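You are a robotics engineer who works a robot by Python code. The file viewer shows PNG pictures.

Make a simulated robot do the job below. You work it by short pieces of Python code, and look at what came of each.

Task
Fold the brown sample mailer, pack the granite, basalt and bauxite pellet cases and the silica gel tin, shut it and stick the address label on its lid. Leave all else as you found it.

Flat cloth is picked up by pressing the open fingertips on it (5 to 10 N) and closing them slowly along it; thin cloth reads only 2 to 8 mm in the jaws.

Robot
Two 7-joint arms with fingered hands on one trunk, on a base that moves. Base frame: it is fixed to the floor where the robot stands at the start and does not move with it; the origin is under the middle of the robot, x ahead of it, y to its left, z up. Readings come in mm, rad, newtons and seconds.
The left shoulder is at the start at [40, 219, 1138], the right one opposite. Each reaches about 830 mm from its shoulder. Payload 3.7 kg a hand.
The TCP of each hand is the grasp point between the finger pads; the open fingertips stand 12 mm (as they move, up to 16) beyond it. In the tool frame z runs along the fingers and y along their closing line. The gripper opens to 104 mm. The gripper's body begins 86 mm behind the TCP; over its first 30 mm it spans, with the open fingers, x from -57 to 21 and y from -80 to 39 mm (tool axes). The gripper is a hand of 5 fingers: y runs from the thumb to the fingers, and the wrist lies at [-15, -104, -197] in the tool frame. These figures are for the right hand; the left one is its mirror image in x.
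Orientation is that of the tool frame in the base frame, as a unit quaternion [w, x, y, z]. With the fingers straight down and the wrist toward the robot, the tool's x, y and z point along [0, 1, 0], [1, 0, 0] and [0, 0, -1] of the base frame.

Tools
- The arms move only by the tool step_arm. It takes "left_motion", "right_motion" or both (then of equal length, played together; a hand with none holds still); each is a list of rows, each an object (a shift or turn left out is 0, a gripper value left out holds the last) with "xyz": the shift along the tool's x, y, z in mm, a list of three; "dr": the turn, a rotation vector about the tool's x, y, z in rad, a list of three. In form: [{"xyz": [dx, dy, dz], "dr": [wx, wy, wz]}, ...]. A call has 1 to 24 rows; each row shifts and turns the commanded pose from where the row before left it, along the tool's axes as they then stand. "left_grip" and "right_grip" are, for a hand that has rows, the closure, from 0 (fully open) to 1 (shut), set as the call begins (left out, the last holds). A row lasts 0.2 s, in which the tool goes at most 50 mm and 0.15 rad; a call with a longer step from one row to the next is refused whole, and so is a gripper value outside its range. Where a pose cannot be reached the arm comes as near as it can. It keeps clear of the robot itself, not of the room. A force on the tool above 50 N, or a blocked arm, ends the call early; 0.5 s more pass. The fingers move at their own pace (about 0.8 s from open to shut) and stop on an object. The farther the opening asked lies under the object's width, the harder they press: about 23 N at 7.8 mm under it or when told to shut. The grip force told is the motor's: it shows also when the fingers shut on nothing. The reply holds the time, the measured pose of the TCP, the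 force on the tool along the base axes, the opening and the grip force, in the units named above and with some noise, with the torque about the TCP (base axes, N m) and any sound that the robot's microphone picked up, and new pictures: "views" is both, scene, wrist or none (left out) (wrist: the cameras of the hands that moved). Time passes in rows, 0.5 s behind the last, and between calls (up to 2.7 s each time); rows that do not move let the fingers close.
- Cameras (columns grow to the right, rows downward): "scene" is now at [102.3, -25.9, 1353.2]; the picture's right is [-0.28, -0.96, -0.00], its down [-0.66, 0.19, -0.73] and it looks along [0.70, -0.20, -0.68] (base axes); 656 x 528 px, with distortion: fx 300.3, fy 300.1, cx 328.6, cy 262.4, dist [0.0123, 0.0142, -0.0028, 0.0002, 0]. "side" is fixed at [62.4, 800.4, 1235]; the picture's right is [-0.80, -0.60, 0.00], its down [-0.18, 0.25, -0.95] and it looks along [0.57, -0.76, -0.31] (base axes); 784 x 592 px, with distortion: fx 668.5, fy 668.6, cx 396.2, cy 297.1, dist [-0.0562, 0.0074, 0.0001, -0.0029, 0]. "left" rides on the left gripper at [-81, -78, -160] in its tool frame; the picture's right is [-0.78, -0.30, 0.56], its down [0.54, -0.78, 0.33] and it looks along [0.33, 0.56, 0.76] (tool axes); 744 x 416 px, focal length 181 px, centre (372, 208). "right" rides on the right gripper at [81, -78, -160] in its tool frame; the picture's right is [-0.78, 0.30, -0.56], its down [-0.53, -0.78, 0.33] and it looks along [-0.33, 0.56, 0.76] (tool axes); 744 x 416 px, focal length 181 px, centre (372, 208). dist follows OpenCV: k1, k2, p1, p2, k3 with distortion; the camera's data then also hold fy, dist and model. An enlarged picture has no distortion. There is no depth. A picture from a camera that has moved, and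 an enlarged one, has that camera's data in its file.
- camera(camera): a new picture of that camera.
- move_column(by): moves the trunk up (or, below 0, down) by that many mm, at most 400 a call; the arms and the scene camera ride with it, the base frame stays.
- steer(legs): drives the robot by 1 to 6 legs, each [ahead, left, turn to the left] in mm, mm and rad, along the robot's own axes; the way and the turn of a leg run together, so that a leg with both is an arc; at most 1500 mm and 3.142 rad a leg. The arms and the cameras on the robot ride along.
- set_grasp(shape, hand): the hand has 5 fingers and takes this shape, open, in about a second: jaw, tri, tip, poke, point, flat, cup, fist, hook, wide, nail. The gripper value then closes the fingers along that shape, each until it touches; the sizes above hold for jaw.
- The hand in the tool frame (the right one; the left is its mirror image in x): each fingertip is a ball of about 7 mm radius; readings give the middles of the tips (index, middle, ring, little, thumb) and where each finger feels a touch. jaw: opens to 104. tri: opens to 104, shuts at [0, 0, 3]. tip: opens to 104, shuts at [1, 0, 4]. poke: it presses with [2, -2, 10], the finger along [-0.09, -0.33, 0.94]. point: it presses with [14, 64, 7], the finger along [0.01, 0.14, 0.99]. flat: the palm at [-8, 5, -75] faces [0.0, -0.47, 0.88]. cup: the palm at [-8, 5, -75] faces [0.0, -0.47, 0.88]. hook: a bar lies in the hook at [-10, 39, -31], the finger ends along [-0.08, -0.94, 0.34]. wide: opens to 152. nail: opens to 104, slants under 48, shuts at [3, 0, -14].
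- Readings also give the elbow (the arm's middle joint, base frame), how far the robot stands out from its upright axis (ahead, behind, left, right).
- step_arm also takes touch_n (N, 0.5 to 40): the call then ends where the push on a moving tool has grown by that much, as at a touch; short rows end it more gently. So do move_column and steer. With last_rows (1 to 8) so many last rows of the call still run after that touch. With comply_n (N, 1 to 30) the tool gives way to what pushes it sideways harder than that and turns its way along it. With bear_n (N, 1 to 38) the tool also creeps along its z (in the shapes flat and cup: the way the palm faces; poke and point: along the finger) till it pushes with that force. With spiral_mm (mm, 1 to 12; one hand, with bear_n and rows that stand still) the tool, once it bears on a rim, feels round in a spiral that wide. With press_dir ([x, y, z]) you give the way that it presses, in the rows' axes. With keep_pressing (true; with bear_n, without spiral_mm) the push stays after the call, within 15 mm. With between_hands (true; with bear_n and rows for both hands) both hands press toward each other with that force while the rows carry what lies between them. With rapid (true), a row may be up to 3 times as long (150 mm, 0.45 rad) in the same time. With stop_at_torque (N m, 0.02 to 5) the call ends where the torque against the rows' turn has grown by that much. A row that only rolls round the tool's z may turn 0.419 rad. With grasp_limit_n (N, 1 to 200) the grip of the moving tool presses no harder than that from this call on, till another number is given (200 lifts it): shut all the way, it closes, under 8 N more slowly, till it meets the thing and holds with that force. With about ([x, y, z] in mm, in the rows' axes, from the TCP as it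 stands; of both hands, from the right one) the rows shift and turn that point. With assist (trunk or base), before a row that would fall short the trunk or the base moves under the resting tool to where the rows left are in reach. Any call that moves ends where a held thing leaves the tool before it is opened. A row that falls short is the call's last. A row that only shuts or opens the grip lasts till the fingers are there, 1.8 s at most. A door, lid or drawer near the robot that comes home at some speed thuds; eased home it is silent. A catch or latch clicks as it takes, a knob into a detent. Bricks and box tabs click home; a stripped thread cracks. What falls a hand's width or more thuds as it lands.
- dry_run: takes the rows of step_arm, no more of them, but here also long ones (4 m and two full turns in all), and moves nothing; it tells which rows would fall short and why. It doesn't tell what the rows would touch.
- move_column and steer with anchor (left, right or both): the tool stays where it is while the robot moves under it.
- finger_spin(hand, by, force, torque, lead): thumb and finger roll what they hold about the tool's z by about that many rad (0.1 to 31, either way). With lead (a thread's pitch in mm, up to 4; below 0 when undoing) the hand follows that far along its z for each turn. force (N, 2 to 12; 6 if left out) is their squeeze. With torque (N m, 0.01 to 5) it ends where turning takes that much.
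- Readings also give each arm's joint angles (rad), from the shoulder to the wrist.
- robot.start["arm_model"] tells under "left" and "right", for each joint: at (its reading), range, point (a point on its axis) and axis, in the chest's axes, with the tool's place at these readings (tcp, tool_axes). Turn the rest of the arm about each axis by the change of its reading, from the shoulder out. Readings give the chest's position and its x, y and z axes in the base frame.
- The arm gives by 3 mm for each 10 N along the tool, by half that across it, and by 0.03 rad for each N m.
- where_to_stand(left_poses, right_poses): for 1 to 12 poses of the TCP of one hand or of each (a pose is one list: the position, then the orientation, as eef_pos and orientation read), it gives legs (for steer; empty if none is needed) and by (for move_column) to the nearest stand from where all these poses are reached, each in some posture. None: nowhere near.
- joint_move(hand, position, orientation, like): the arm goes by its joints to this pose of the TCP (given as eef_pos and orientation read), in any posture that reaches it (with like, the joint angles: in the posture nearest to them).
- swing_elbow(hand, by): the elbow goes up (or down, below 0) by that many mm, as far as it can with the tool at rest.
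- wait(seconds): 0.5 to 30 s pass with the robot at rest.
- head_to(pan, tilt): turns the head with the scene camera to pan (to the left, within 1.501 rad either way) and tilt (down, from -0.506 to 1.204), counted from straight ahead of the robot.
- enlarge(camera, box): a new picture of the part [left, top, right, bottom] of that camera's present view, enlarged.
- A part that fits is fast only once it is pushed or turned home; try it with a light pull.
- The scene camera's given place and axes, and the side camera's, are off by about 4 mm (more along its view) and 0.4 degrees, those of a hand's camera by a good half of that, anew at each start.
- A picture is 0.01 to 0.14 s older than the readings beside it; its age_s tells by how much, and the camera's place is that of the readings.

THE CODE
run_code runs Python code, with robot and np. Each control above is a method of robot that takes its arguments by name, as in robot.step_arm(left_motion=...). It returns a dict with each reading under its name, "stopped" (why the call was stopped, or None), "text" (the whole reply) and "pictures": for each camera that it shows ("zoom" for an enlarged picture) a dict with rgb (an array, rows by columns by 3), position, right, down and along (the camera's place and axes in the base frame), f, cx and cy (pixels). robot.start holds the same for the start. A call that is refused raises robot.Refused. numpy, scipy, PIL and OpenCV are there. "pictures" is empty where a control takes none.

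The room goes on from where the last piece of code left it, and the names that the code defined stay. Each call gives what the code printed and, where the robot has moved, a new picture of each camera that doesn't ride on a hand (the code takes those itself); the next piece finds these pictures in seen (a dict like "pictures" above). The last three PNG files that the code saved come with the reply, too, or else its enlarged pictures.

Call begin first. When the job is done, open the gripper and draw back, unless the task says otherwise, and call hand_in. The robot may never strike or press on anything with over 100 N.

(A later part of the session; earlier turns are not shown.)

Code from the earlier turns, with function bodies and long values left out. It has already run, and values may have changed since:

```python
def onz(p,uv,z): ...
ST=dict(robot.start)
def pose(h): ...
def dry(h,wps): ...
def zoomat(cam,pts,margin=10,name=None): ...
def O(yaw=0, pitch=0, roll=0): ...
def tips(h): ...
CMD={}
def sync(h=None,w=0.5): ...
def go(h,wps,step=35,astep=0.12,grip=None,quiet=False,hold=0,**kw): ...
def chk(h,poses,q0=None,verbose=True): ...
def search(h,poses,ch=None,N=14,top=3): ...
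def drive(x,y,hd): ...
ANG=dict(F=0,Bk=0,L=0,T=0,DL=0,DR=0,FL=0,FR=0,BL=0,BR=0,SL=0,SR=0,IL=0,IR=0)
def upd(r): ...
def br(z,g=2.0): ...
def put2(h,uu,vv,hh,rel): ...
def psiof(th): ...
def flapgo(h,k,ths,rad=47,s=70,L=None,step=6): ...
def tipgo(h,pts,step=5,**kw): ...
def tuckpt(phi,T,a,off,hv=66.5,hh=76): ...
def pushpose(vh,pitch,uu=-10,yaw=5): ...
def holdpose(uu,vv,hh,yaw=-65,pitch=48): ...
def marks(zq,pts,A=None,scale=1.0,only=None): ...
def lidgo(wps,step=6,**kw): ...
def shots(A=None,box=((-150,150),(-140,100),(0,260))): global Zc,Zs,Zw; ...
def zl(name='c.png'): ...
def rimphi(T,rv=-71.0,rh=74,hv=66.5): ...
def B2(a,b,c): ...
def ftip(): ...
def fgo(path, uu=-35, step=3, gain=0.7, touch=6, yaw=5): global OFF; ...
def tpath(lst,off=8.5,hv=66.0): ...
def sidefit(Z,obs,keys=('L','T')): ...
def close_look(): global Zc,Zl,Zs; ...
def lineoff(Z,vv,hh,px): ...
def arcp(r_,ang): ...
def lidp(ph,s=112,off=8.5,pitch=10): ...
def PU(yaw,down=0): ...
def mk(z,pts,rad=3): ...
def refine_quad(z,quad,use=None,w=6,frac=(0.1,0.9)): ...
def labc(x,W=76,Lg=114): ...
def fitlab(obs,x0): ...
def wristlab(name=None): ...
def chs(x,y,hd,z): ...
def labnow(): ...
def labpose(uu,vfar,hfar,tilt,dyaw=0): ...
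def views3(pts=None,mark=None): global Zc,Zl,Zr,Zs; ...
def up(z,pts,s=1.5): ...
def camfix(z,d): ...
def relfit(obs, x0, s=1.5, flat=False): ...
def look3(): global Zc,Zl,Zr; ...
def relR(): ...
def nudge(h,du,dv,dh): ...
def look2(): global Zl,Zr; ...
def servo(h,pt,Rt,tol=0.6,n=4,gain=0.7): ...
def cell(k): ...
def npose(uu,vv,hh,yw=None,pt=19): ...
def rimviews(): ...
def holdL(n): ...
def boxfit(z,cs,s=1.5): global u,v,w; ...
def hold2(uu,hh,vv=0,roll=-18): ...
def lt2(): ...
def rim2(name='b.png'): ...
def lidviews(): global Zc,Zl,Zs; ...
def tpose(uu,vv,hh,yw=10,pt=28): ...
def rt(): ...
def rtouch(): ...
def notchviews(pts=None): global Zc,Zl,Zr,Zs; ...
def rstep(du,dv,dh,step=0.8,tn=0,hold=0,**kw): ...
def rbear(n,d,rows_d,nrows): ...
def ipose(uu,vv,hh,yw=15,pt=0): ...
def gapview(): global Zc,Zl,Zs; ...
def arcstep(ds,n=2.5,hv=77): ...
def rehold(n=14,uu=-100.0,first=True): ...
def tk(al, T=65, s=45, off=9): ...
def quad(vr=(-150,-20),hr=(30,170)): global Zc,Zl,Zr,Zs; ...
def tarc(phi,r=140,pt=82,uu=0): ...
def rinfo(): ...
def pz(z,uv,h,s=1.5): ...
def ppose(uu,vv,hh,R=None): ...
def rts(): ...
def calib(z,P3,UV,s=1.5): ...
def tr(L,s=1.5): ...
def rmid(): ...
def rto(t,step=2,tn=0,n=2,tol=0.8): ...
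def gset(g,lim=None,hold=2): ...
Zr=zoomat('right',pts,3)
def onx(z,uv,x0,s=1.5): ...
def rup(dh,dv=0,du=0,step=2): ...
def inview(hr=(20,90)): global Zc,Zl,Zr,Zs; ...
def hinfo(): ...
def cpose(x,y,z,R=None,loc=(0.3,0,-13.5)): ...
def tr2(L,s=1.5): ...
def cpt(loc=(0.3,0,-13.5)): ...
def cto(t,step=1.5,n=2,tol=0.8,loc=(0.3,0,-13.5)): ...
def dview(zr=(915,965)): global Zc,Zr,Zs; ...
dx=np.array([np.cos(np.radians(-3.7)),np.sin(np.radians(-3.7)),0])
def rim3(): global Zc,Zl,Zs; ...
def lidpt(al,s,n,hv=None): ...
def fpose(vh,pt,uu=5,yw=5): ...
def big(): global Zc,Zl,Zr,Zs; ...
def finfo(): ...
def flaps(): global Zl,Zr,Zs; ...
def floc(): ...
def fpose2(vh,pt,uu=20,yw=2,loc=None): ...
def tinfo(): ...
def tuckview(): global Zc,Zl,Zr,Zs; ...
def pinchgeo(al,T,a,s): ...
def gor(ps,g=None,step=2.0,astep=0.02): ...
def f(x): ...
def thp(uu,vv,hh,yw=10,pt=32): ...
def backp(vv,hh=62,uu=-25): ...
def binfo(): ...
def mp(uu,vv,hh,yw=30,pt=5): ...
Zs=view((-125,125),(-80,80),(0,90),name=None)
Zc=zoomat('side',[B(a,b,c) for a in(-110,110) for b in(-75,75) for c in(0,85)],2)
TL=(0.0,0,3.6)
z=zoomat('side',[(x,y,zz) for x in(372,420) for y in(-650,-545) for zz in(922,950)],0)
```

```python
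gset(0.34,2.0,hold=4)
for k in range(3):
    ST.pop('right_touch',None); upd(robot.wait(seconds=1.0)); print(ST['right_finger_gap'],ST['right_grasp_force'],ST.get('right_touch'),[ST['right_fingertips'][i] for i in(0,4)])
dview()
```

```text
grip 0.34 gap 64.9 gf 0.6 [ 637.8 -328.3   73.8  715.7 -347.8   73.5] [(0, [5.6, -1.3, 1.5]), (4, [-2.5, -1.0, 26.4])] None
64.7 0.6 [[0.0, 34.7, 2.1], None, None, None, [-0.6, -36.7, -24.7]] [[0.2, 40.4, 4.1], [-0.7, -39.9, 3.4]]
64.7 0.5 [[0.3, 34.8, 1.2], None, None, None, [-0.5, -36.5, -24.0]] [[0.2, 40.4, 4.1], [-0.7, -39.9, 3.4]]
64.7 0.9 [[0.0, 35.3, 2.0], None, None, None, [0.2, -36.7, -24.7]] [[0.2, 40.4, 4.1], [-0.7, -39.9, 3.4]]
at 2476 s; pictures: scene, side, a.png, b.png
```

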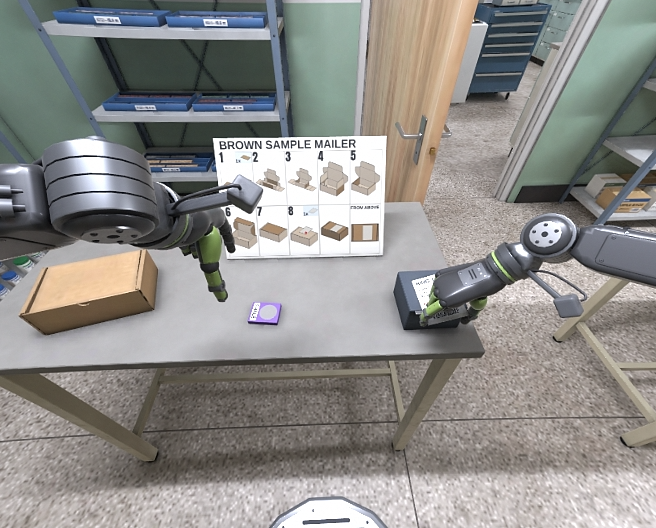

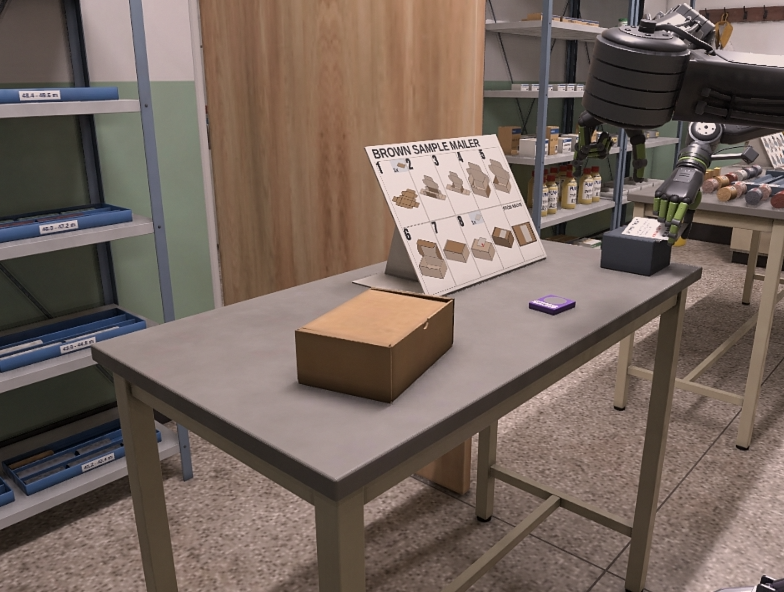

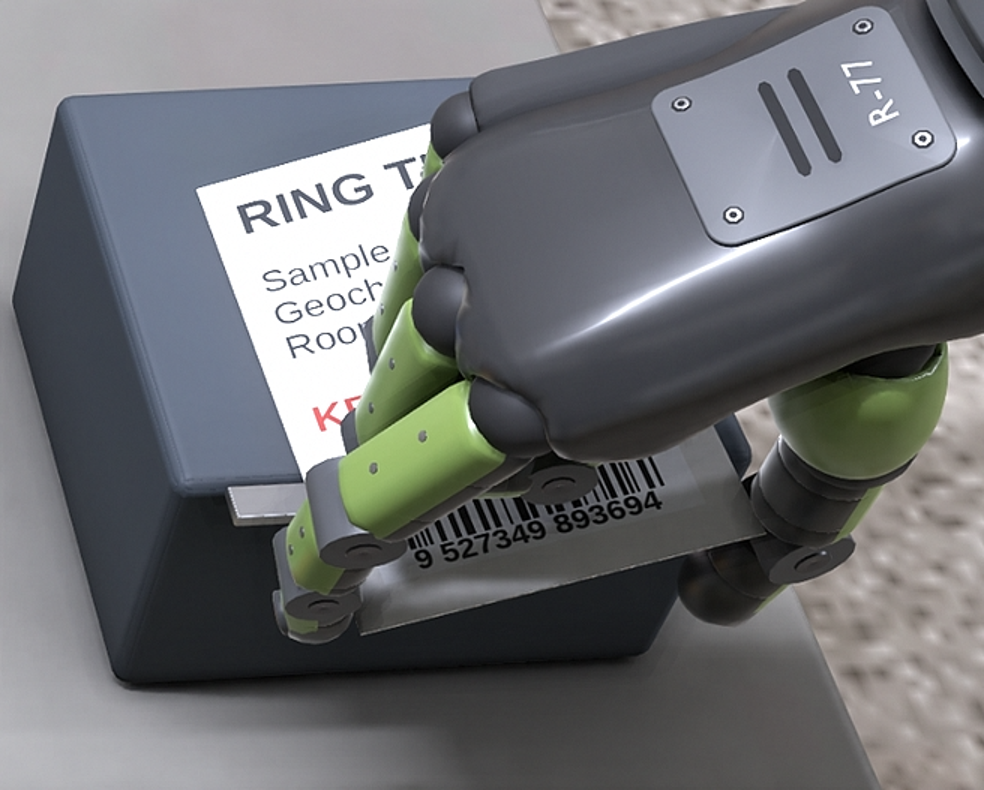

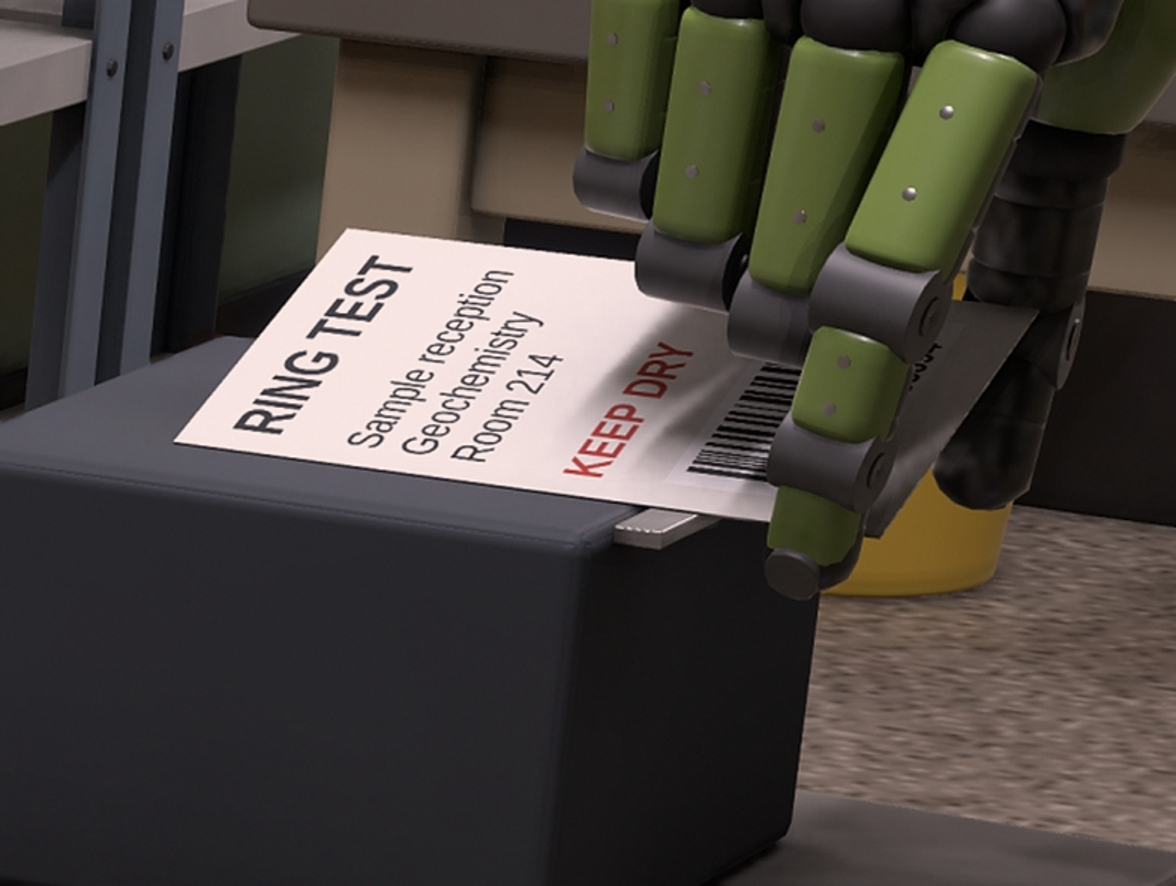

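```python
gset(0.30,2.0); gset(0.26,2.0); gset(0.22,2.0); gset(0.12,2.0)
dview()
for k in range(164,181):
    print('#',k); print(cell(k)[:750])
```

```text
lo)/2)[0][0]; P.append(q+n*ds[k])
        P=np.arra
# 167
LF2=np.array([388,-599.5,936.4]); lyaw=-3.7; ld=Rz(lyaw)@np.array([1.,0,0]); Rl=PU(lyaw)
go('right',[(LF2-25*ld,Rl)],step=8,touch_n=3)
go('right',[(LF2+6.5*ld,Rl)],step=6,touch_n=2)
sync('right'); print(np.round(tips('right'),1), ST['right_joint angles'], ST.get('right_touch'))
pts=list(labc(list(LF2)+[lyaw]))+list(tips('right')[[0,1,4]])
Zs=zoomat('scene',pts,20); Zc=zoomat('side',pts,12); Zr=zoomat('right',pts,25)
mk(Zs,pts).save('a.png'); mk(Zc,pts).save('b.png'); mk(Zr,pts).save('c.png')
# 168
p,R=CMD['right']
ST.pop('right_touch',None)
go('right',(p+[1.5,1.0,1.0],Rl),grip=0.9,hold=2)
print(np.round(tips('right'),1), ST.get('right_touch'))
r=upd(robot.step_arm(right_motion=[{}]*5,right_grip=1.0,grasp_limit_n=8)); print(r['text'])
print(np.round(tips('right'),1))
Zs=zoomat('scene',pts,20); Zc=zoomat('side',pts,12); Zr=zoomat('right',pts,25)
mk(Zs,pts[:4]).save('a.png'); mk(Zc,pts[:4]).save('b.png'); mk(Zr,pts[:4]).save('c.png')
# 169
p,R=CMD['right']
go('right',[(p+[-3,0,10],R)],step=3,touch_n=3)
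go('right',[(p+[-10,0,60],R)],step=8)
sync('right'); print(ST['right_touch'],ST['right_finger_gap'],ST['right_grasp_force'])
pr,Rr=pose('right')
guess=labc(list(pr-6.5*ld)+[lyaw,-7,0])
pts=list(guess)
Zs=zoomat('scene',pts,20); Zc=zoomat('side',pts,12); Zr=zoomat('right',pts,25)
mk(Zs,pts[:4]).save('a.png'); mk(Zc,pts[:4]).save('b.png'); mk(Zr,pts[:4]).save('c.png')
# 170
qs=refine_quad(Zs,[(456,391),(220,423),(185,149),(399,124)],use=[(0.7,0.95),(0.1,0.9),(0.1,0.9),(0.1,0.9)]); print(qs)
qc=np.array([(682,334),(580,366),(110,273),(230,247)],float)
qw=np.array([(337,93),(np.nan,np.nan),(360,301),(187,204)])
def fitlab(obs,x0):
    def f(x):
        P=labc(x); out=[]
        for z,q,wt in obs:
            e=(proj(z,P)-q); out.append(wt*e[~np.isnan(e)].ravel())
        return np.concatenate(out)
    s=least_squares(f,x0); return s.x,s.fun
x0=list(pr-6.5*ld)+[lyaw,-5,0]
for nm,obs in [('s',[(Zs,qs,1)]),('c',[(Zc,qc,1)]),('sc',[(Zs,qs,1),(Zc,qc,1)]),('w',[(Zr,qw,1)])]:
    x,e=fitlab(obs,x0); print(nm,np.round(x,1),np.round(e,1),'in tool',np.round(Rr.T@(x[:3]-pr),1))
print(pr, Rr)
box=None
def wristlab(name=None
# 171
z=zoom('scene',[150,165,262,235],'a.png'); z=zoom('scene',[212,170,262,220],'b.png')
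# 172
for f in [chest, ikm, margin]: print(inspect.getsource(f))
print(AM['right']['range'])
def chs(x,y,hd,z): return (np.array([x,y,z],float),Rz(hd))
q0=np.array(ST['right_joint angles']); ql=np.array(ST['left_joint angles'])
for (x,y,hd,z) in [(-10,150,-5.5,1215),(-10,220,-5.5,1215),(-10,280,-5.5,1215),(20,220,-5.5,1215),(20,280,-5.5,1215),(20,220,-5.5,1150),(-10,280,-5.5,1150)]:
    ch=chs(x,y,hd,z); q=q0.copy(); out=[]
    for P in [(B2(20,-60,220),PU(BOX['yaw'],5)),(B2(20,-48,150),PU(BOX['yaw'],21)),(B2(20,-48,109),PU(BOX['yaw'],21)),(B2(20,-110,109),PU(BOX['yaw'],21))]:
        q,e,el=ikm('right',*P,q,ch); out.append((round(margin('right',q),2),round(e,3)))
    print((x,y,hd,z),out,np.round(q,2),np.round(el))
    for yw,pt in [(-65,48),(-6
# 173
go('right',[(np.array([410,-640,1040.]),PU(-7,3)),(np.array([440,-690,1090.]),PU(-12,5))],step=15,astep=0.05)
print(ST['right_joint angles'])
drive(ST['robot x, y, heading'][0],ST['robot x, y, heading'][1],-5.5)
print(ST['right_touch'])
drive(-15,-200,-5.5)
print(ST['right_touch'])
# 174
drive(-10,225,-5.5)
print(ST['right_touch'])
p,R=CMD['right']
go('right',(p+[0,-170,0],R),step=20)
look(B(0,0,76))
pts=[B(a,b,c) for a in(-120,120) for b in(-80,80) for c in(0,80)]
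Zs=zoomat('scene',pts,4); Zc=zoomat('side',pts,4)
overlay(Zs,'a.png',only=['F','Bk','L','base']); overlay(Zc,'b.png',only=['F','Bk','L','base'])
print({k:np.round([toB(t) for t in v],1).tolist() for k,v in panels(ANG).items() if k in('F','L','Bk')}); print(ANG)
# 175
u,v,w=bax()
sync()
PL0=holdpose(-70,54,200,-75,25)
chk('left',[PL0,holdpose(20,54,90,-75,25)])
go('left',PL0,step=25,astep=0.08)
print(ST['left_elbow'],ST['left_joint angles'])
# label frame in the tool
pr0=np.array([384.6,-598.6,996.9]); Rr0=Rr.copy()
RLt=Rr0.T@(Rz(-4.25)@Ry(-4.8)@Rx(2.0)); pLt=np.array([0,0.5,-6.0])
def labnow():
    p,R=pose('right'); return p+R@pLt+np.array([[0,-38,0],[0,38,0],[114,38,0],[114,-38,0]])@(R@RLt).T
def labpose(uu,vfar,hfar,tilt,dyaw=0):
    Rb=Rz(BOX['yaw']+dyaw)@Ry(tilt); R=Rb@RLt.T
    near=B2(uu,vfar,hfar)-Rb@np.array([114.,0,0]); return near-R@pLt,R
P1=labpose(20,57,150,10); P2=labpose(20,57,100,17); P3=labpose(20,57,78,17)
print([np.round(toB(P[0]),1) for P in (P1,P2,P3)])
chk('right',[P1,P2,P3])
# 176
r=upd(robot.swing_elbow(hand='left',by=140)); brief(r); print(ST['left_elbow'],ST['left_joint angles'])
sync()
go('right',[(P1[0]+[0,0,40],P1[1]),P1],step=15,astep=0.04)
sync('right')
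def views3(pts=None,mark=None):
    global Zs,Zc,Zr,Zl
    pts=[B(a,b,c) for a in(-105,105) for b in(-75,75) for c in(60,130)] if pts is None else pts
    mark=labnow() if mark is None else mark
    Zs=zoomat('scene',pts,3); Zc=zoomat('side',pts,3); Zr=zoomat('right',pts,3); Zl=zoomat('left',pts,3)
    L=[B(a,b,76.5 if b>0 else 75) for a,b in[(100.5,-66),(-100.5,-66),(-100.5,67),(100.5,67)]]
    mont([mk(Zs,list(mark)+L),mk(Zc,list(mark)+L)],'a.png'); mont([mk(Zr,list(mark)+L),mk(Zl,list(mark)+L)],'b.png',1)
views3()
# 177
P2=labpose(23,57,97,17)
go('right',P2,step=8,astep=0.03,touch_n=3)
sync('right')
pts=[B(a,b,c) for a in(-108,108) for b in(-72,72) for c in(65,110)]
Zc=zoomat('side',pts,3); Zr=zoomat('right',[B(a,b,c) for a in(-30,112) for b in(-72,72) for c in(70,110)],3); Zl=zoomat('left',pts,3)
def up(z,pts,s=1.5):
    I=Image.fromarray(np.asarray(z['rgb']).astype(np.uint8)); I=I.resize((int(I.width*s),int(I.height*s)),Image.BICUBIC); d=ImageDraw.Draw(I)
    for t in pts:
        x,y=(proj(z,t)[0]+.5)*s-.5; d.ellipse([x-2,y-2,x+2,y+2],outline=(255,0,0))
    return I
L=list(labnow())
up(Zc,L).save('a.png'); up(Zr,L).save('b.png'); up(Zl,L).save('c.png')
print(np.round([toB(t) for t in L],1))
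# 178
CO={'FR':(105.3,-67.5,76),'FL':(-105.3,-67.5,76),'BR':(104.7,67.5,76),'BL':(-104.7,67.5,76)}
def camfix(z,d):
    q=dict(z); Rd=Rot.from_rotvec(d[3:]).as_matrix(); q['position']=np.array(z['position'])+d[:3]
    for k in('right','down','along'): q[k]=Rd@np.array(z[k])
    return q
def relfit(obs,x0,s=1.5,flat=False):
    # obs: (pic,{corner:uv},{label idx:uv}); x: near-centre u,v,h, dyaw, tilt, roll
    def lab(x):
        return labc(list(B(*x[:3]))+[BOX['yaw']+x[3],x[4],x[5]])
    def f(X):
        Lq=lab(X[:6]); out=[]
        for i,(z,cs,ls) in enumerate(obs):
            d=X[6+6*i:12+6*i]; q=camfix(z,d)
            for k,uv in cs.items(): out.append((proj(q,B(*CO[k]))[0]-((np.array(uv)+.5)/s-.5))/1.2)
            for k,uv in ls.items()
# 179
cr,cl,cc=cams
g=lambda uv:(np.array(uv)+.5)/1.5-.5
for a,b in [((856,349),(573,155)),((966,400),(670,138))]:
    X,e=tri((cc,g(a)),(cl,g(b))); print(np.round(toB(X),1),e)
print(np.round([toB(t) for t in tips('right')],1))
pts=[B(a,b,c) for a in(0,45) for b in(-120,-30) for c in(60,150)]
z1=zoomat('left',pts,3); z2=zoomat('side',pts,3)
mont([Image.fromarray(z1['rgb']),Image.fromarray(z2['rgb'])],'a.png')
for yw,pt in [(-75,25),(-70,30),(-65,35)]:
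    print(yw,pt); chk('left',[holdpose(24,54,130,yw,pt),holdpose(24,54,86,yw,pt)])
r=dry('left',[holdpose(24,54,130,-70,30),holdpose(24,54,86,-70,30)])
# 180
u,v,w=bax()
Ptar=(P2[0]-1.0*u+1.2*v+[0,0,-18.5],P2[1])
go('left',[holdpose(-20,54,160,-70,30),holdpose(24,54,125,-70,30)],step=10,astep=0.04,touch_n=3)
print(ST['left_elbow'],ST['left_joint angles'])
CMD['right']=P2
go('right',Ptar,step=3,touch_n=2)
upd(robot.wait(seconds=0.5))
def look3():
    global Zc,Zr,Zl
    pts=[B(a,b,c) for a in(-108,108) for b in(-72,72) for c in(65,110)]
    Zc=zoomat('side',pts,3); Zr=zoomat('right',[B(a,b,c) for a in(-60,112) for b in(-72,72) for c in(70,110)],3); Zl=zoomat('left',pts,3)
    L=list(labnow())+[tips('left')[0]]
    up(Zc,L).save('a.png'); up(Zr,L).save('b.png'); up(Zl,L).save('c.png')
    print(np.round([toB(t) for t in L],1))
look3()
at 2480 s; pictures: scene, side, a.png, b.png
```

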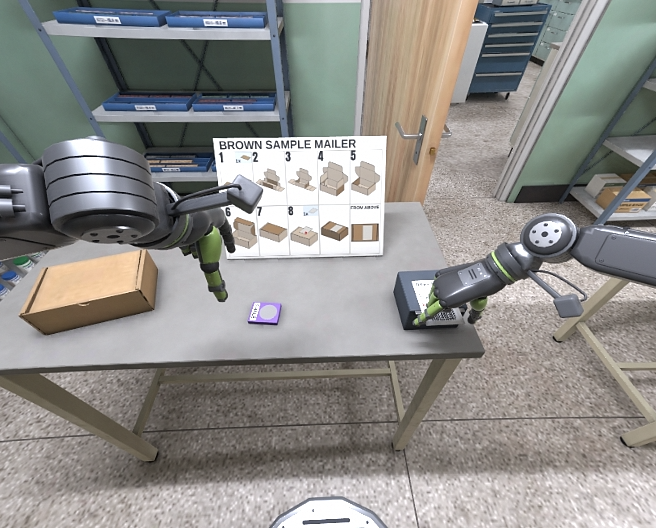

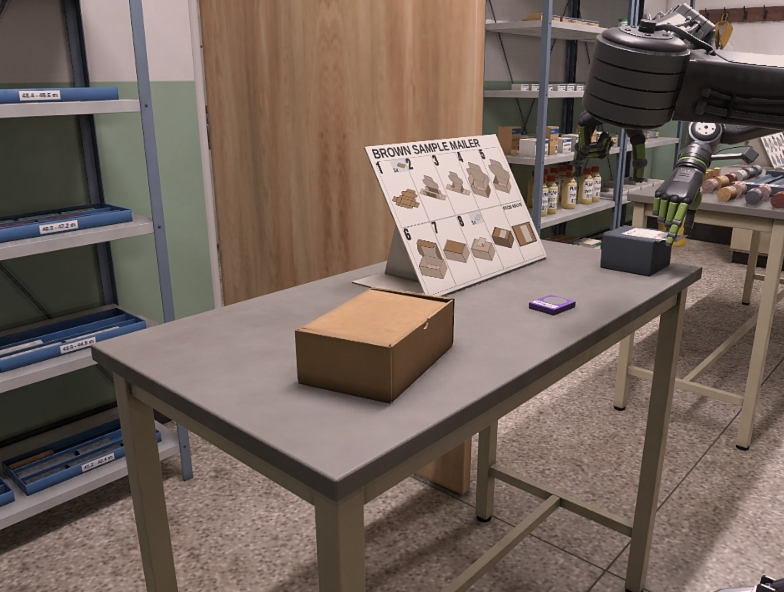

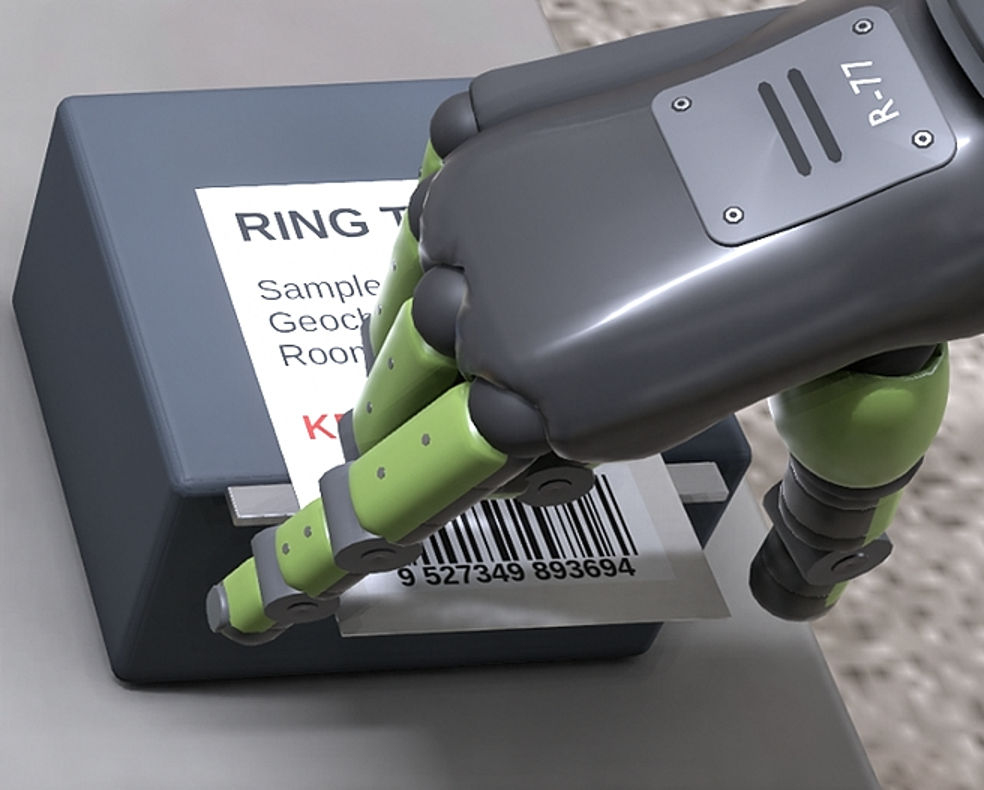

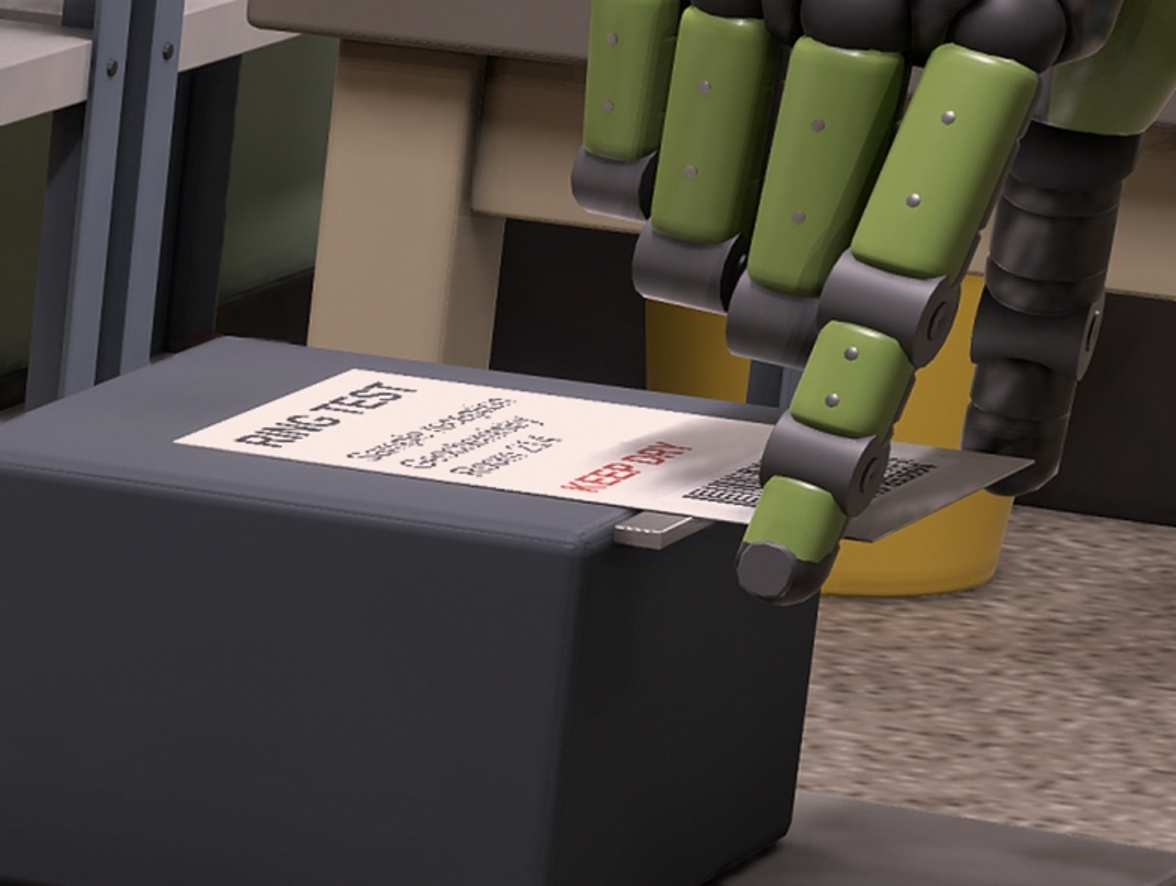

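```python
sync('right'); p,R=CMD['right']
go('right',(p-25*dx+[0,0,3],R),step=3,quiet=True); p,R=CMD['right']
go('right',[(p+[0,0,50],R),(np.array([390,-575,1060.]),O(55,5,0))],step=14,astep=0.07,quiet=True)
upd(robot.set_grasp(shape='tri',hand='right')); sync('right')
ZP=zoomat('scene',[(x,y,z) for x in(370,510) for y in(-660,-540) for z in(925,945)],2); up(ZP,[]).save('a.png')
print(ST['right_joint angles'],ST['robot x, y, heading'])
ps=[(np.array([400,-590,1060.]),O(10,40,0)),(np.array([370,-598,990.]),O(-3.7,75,0)),(np.array([360,-598,936.]),O(-3.7,85,0)),(np.array([393,-600,936.]),O(-3.7,85,0))]
chk('right',ps)
search('right',ps[2:]);
for bx,by in [(-25,-400),(-25,-480),(-25,-260)]:
    print(bx,by); search('right',ps[2:],ch=chs(bx,by,-5.3,1217),top=2)
```

```text
[1.925, 1.272, -1.871, 2.04, 1.939, -0.862, -0.396] [-6.7, -321.3, -0.095]
[ 400. -590. 1060.] e=0.038 [ 1.82  1.5  -2.19  2.46 -0.22 -0.69  1.69] elbow [  17. -858. 1216.]
[ 370. -598.  990.] e=0.000 [ 1.18  1.02 -2.39  2.18 -1.32 -1.85  2.19] elbow [ 141. -817. 1136.]
[ 360. -598.  936.] e=0.000 [ 0.84  0.9  -2.16  1.84 -1.51 -1.96  2.28] elbow [ 132. -792. 1070.]
[ 393. -600.  936.] e=0.000 [ 0.88  0.88 -2.13  1.78 -1.45 -1.9   2.33] elbow [ 144. -788. 1072.]
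  m=0.67 [-0.41  0.58 -0.38  1.84  0.82  1.   -0.53] -> [-0.3   0.57 -0.4   1.78  0.85  0.96 -0.53] elbow [ -97. -700.  963.]
  m=0.51 [-0.49  0.11  0.05  1.84  0.07  0.77  0.06] -> [-0.39  0.18 -0.02  1.78  0.21  0.74 -0.05] elbow [-126. -566.  930.]
  m=0.13 [-0.4  -0.27  0.4   1.84  2.53 -0.89 -2.52] -> [-0.31 -0.25  0.39  1.78  2.52 -0.84 -2.53] elbow [ -89. -455.  927.]
-25 -400
  m=0.68 [ 0.01  0.7  -1.04  1.84 -1.95 -1.31  2.18] -> [ 0.09  0.67 -1.04  1.77 -1.91 -1.27  2.21] elbow [ -13. -812.  965.]
  m=0.68 [-0.3   0.45 -0.57  1.84  0.83  0.99 -0.74] -> [-0.2   0.44 -0.58  1.77  0.87  0.96 -0.74] elbow [ -88. -742.  936.]
-25 -480
  m=0.62 [ 0.14  0.53 -1.25  1.78 -1.91 -1.39  1.99] -> [ 0.17  0.49 -1.18  1.72 -1.9  -1.31  2.04] elbow [  26. -848.  939.]
  m=0.61 [-0.31  0.21 -0.6   1.78  0.64  0.92 -0.78] -> [-0.19  0.23 -0.64  1.72  0.75  0.93 -0.83] elbow [ -91. -747.  915.]
-25 -260
  m=0.75 [-0.32  0.8  -0.46  1.76  1.01  1.13 -0.48] -> [-0.23  0.75 -0.46  1.69  0.99  1.05 -0.45] elbow [ -82. -694.  996.]
  m=0.70 [-0.44  0.29  0.07  1.76  0.26  0.79  0.06] -> [-0.33  0.34  0.01  1.69  0.33  0.77 -0.  ] elbow [-124. -563.  935.]
at 2487 s; pictures: scene, side, a.png
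```

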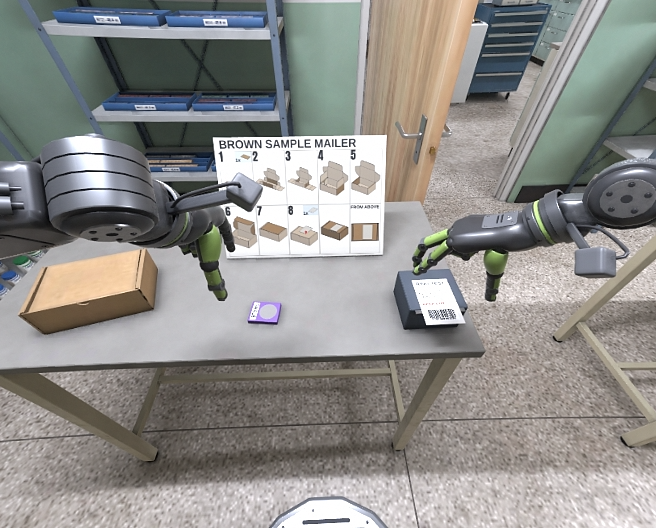

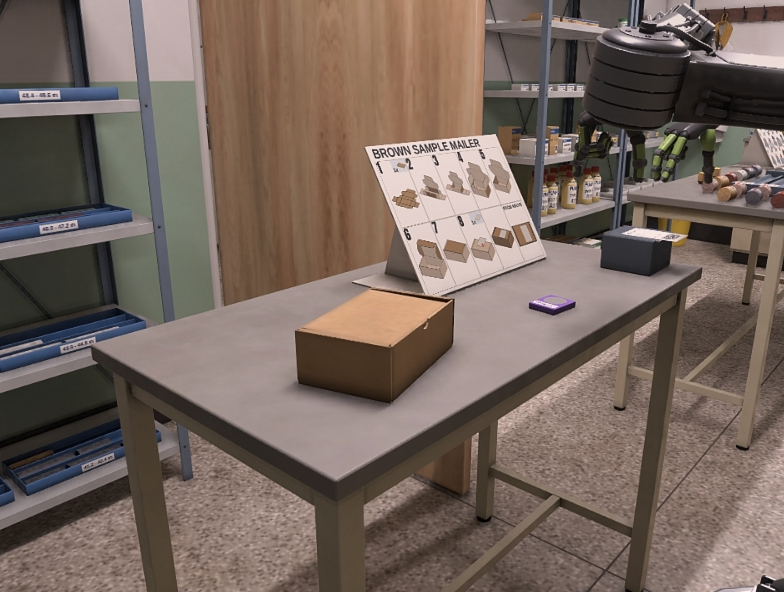

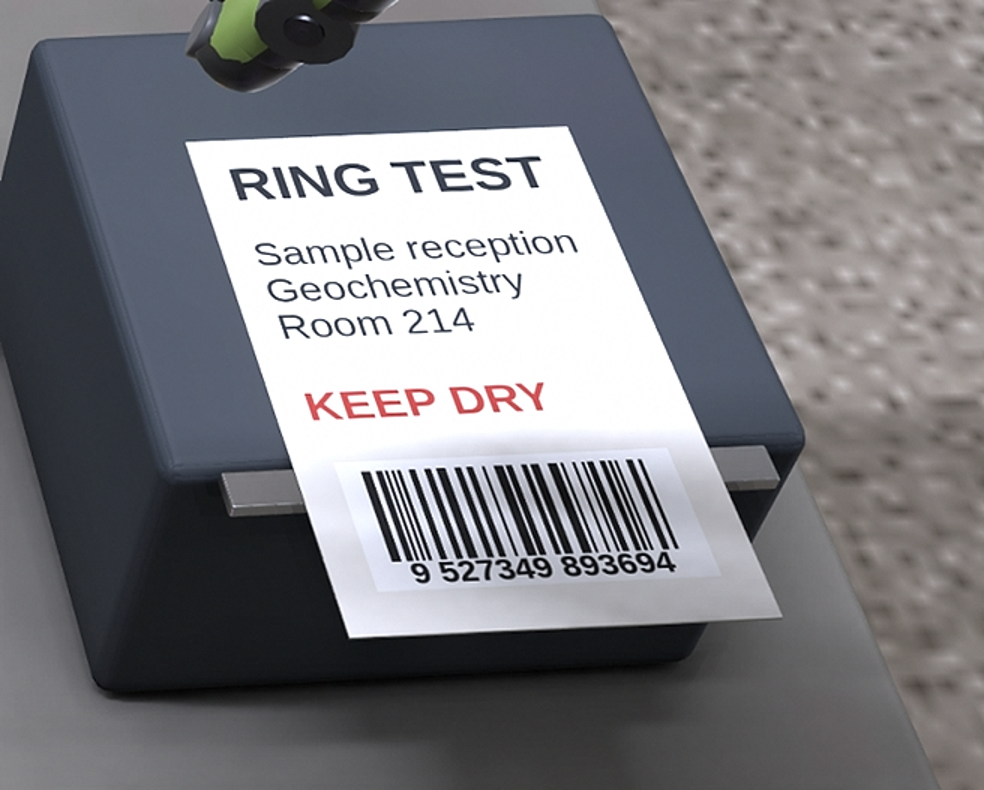

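```python
PARK=np.array([onz(ZP,(np.array(uv)+.5)/1.5-.5,937.5) for uv in [(782,617),(349,638),(186,141),(567,126)]]); print(np.round(PARK,1))
pc=(PARK[0]+PARK[1])/2; d_=(PARK[2]+PARK[3])/2-pc; lyaw=np.degrees(np.arctan2(d_[1],d_[0])); print(pc,lyaw)
p,R=CMD['right']; go('right',(p+[40,60,30],R),step=20,quiet=True)
drive(-22,-480,-5.3)
ps=[(np.array([490,-640,1090.]),O(20,25,0)),(np.array([450,-610,1060.]),O(0,55,0)),(np.array([365,-598,1000.]),O(lyaw,78,0)),(np.array([355,-598,936.]),O(lyaw,85,0)),(np.array([393,-600,936.]),O(lyaw,85,0))]
chk('right',ps); dry('right',ps);
```

```text
[[ 380.3 -633.7  937.5]
 [ 385.3 -557.8  937.5]
 [ 499.1 -565.8  937.5]
 [ 493.8 -641.5  937.5]]
[ 382.79  -595.755  937.5  ] -3.9822740708016555
L p=[ 408.3 -378.6 1102.3] F=[-0.2  0.6  0.6] gap=80.8 gf=0.0 | R p=[ 415.  -671.9 1090.1] F=[0.4 0.4 0.4] gap=102.8 gf=0.1 |  
[-32.3, -483.2, -0.086] [-25.4, -478.6, 1215.8] [520.0, 303.0, 510.0, 554.0]
[ 490. -640. 1090.] e=0.000 [ 1.84  0.94 -1.87  2.11  0.66 -0.75  1.25] elbow [ 168. -958. 1268.]
[ 450. -610. 1060.] e=0.000 [ 1.33  0.71 -1.87  2.33 -0.48 -1.61  1.77] elbow [ 219. -911. 1153.]
[ 365. -598. 1000.] e=0.000 [ 0.94  0.55 -2.08  2.11 -1.31 -1.96  1.75] elbow [ 198. -867. 1045.]
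[ 355. -598.  936.] e=0.000 [ 0.73  0.5  -2.03  1.79 -1.5  -1.96  1.91] elbow [ 166. -850. 1000.]
[ 393. -600.  936.] e=0.000 [ 0.78  0.49 -1.99  1.72 -1.42 -1.9   1.98] elbow [ 178. -848. 1008.]
every row is in reach
right fingertips at the last pose, as now bent (base frame): [[401.0, -592.0, 990.0], [400.0, -609.0, 993.0], [334.0, -620.0, 933.0], [326.0, -632.0, 932.0], [388.0, -599.0, 875.0]]
at 2491 s; pictures: scene, side
```

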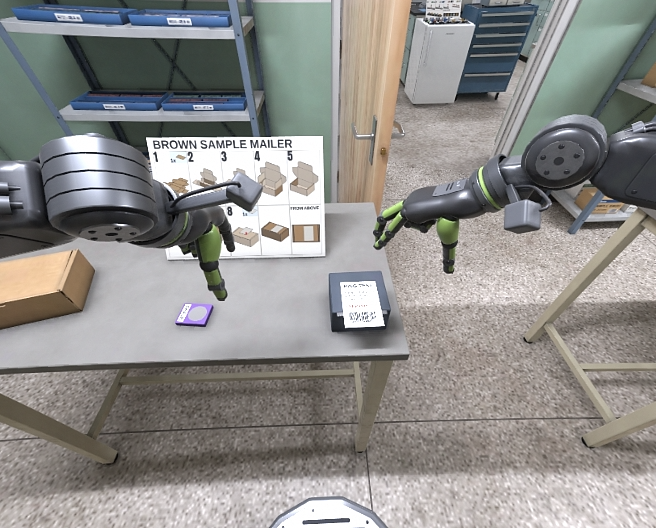

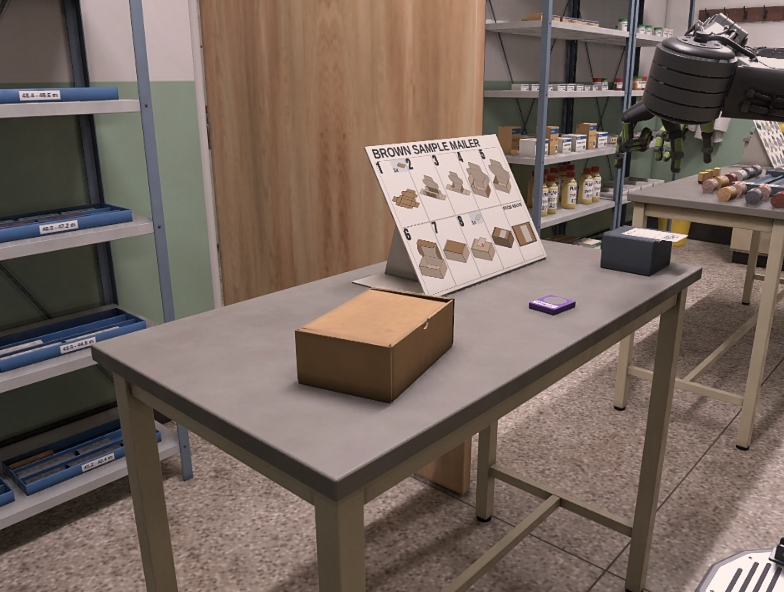

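```python
go('right',ps[:2],step=16,astep=0.06,grip=0.75,grasp_limit_n=3); print(ST['right_joint angles'])
go('right',[(np.array([362,-598,1000.]),O(lyaw,78,0))],step=12,astep=0.05); print(ST['right_joint angles'])
RK=O(lyaw,85,0)
go('right',[(np.array([358,-598,936.]),RK)],step=8,astep=0.03,touch_n=4); sync('right'); print(ST['right_joint angles'],ST['right_fingertips'],ST['right_finger_gap'])
print(np.round(tips('right'),1))
def dview2():
    global Zs,Zc,Zr
    pts=[(x,y,z) for x in(310,505) for y in(-650,-550) for z in(890,975)]
    Zs,Zc,Zr=[zoomat(c,pts,2) for c in('scene','side','right')]
    up(Zs,[]).save('a.png'); up(Zc,[]).save('b.png'); up(Zr,[]).save('c.png')
dview2()
```

```text
R p=[ 448.  -609.1 1059. ] F=[ 0.   0.4 -0.4] gap=26.9 gf=0.1 |  
     err [-2.   0.9 -1. ] 0.3
[1.302, 0.709, -1.847, 2.335, -0.499, -1.62, 1.738]
R p=[ 359.7 -596.2 1000.8] F=[-0.2  0.4 -0.2] gap=26.9 gf=0.1 |  
     err [-2.3  1.8  0.8] 0.2
[0.838, 0.581, -1.983, 2.128, -1.374, -1.881, 1.705]
R p=[ 355.9 -595.9  936.5] F=[-0.3  0.  -0.1] gap=26.9 gf=0.1 |  
     err [-2.1  2.1  0.5] 0.3
[0.511, 0.557, -1.738, 1.794, -1.662, -1.738, 1.897] [[8.9, 20.3, 3.6], [-8.3, 20.2, 3.6], [-24.7, -6.3, -55.4], [-36.6, -8.2, -62.2], [-0.1, -21.0, 3.6]] 26.9
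[[ 361.7 -587.   956.2]
 [ 360.4 -604.2  956.1]
 [ 298.3 -616.2  934.9]
 [ 290.6 -627.6  933.6]
 [ 357.5 -595.9  915.1]]
at 2502 s; pictures: scene, side, a.png, b.png, c.png
```

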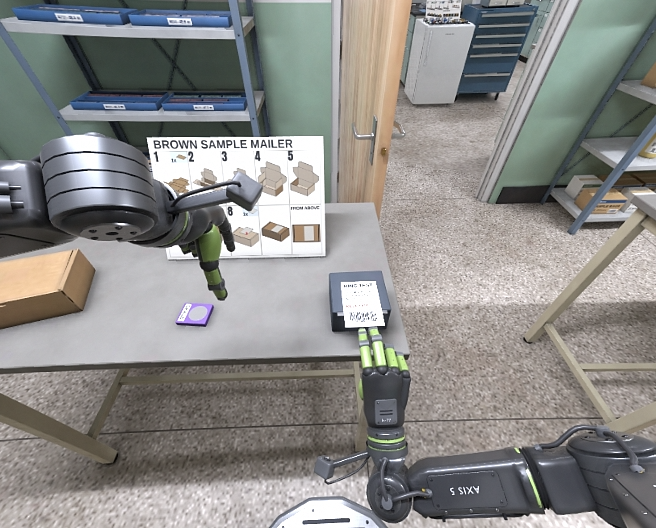

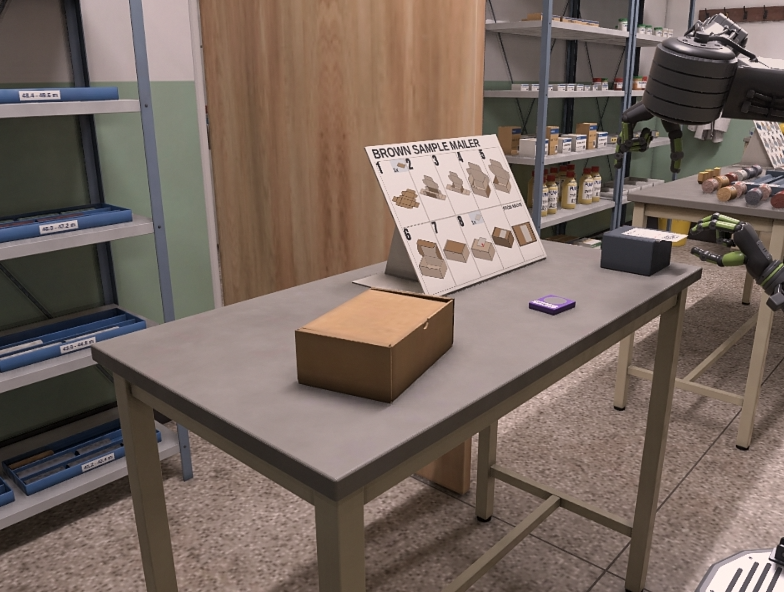

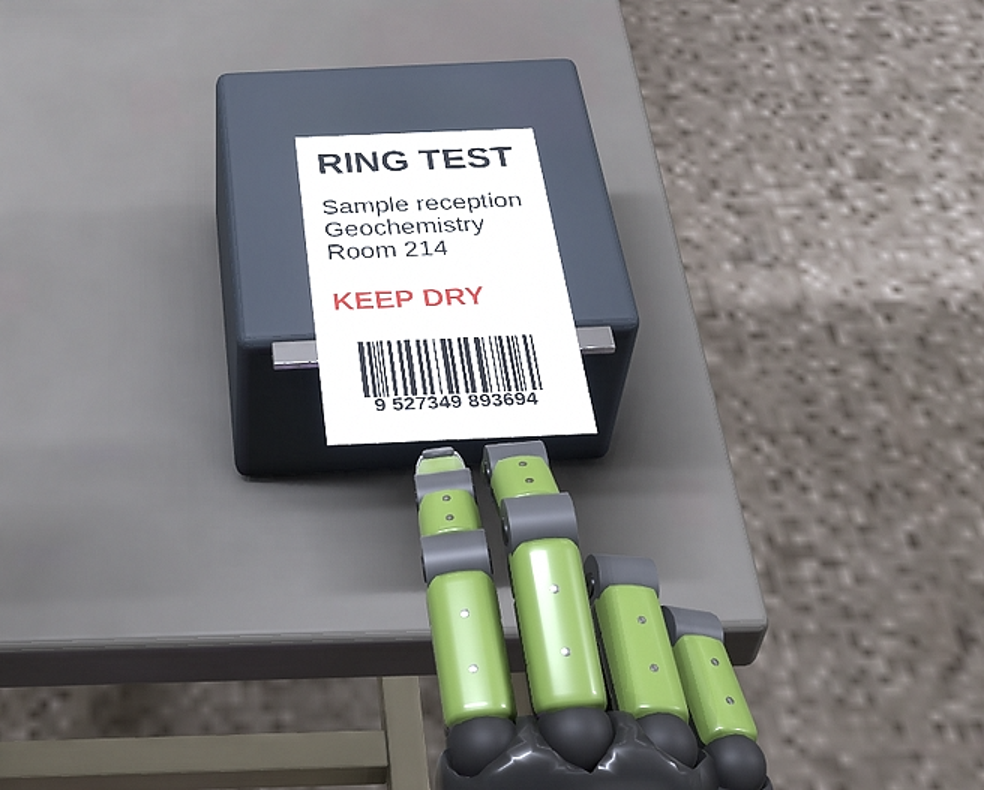

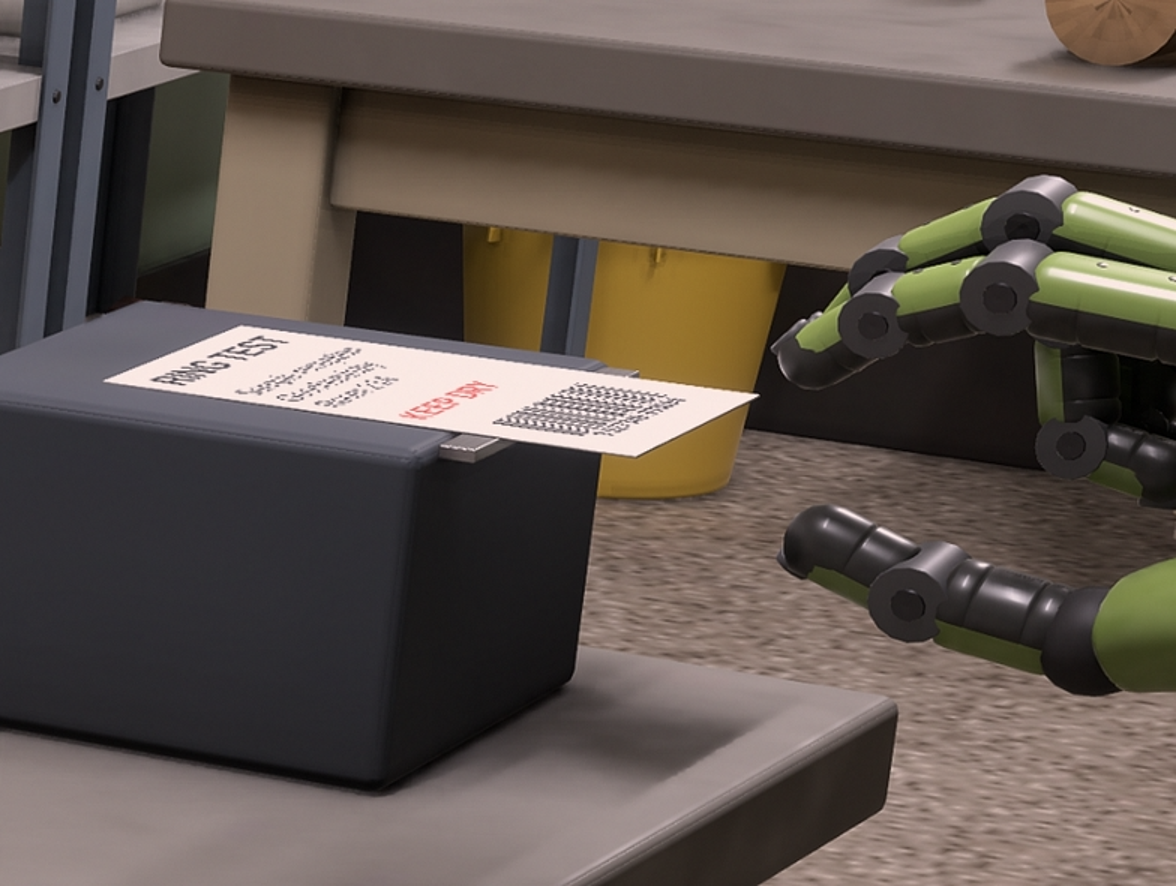

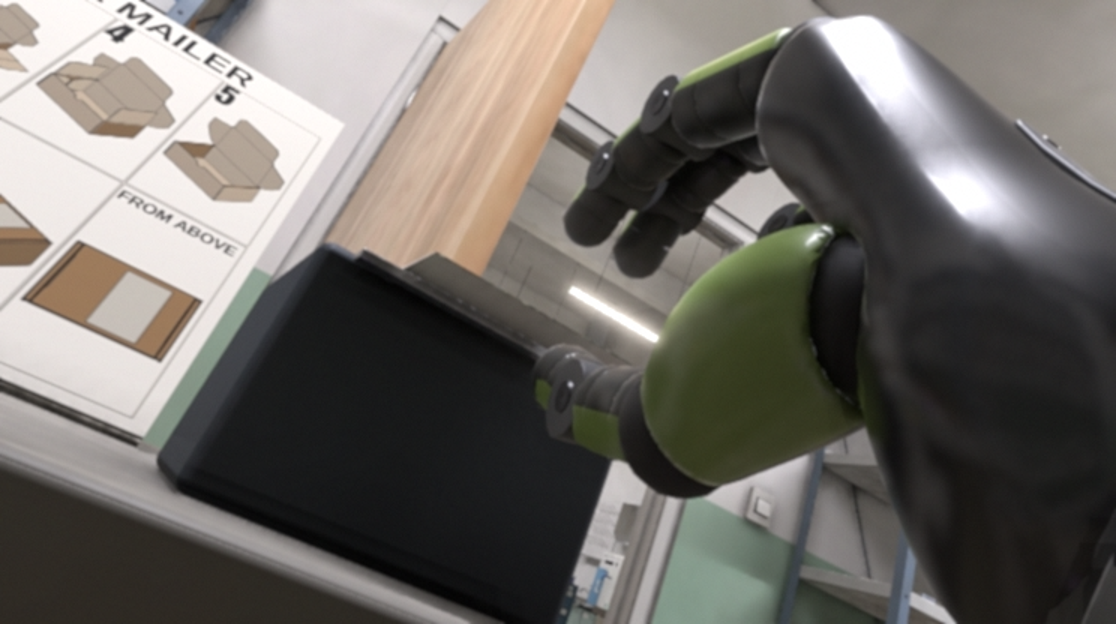

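```python
nl,_=tr2([(Zs,(327,445)),(Zc,(637,457))]); nr,_=tr2([(Zs,(597,433)),(Zc,(759,395))]); it,res=tr2([(Zs,(440,470)),(Zc,(812,358))])
off=tips('right')[0]-it; print(nl,nr,it,res,'reported-true',np.round(off,1))
dx=np.array([np.cos(np.radians(lyaw)),np.sin(np.radians(lyaw)),0]); TM=(0,-0.3,3.6)
tgt=(nl+nr)/2+off+11*dx; print(tgt)
cto(tgt,step=3,n=3,tol=0.8,loc=TM)
dview2()
```

```text
[ 384.7 -557.7  937.7] [ 379.5 -633.5  938. ] [ 360.  -583.4  957.8] [0.5, 0.5] reported-true [ 1.7 -3.6 -1.6]
[ 394.732 -600.008  936.239]
[ 394.  -600.5  933.6] [-0.03, -0.06, 0.18] 26.9 0.1
[ 397.5 -599.4  936.8] [0.12, 0.41, 0.12] 26.9 0.0
[ 393.8 -600.6  937.1] [0.17, 0.38, -0.38] 26.9 0.1
at 2507 s; pictures: scene, side, a.png, b.png, c.png
```

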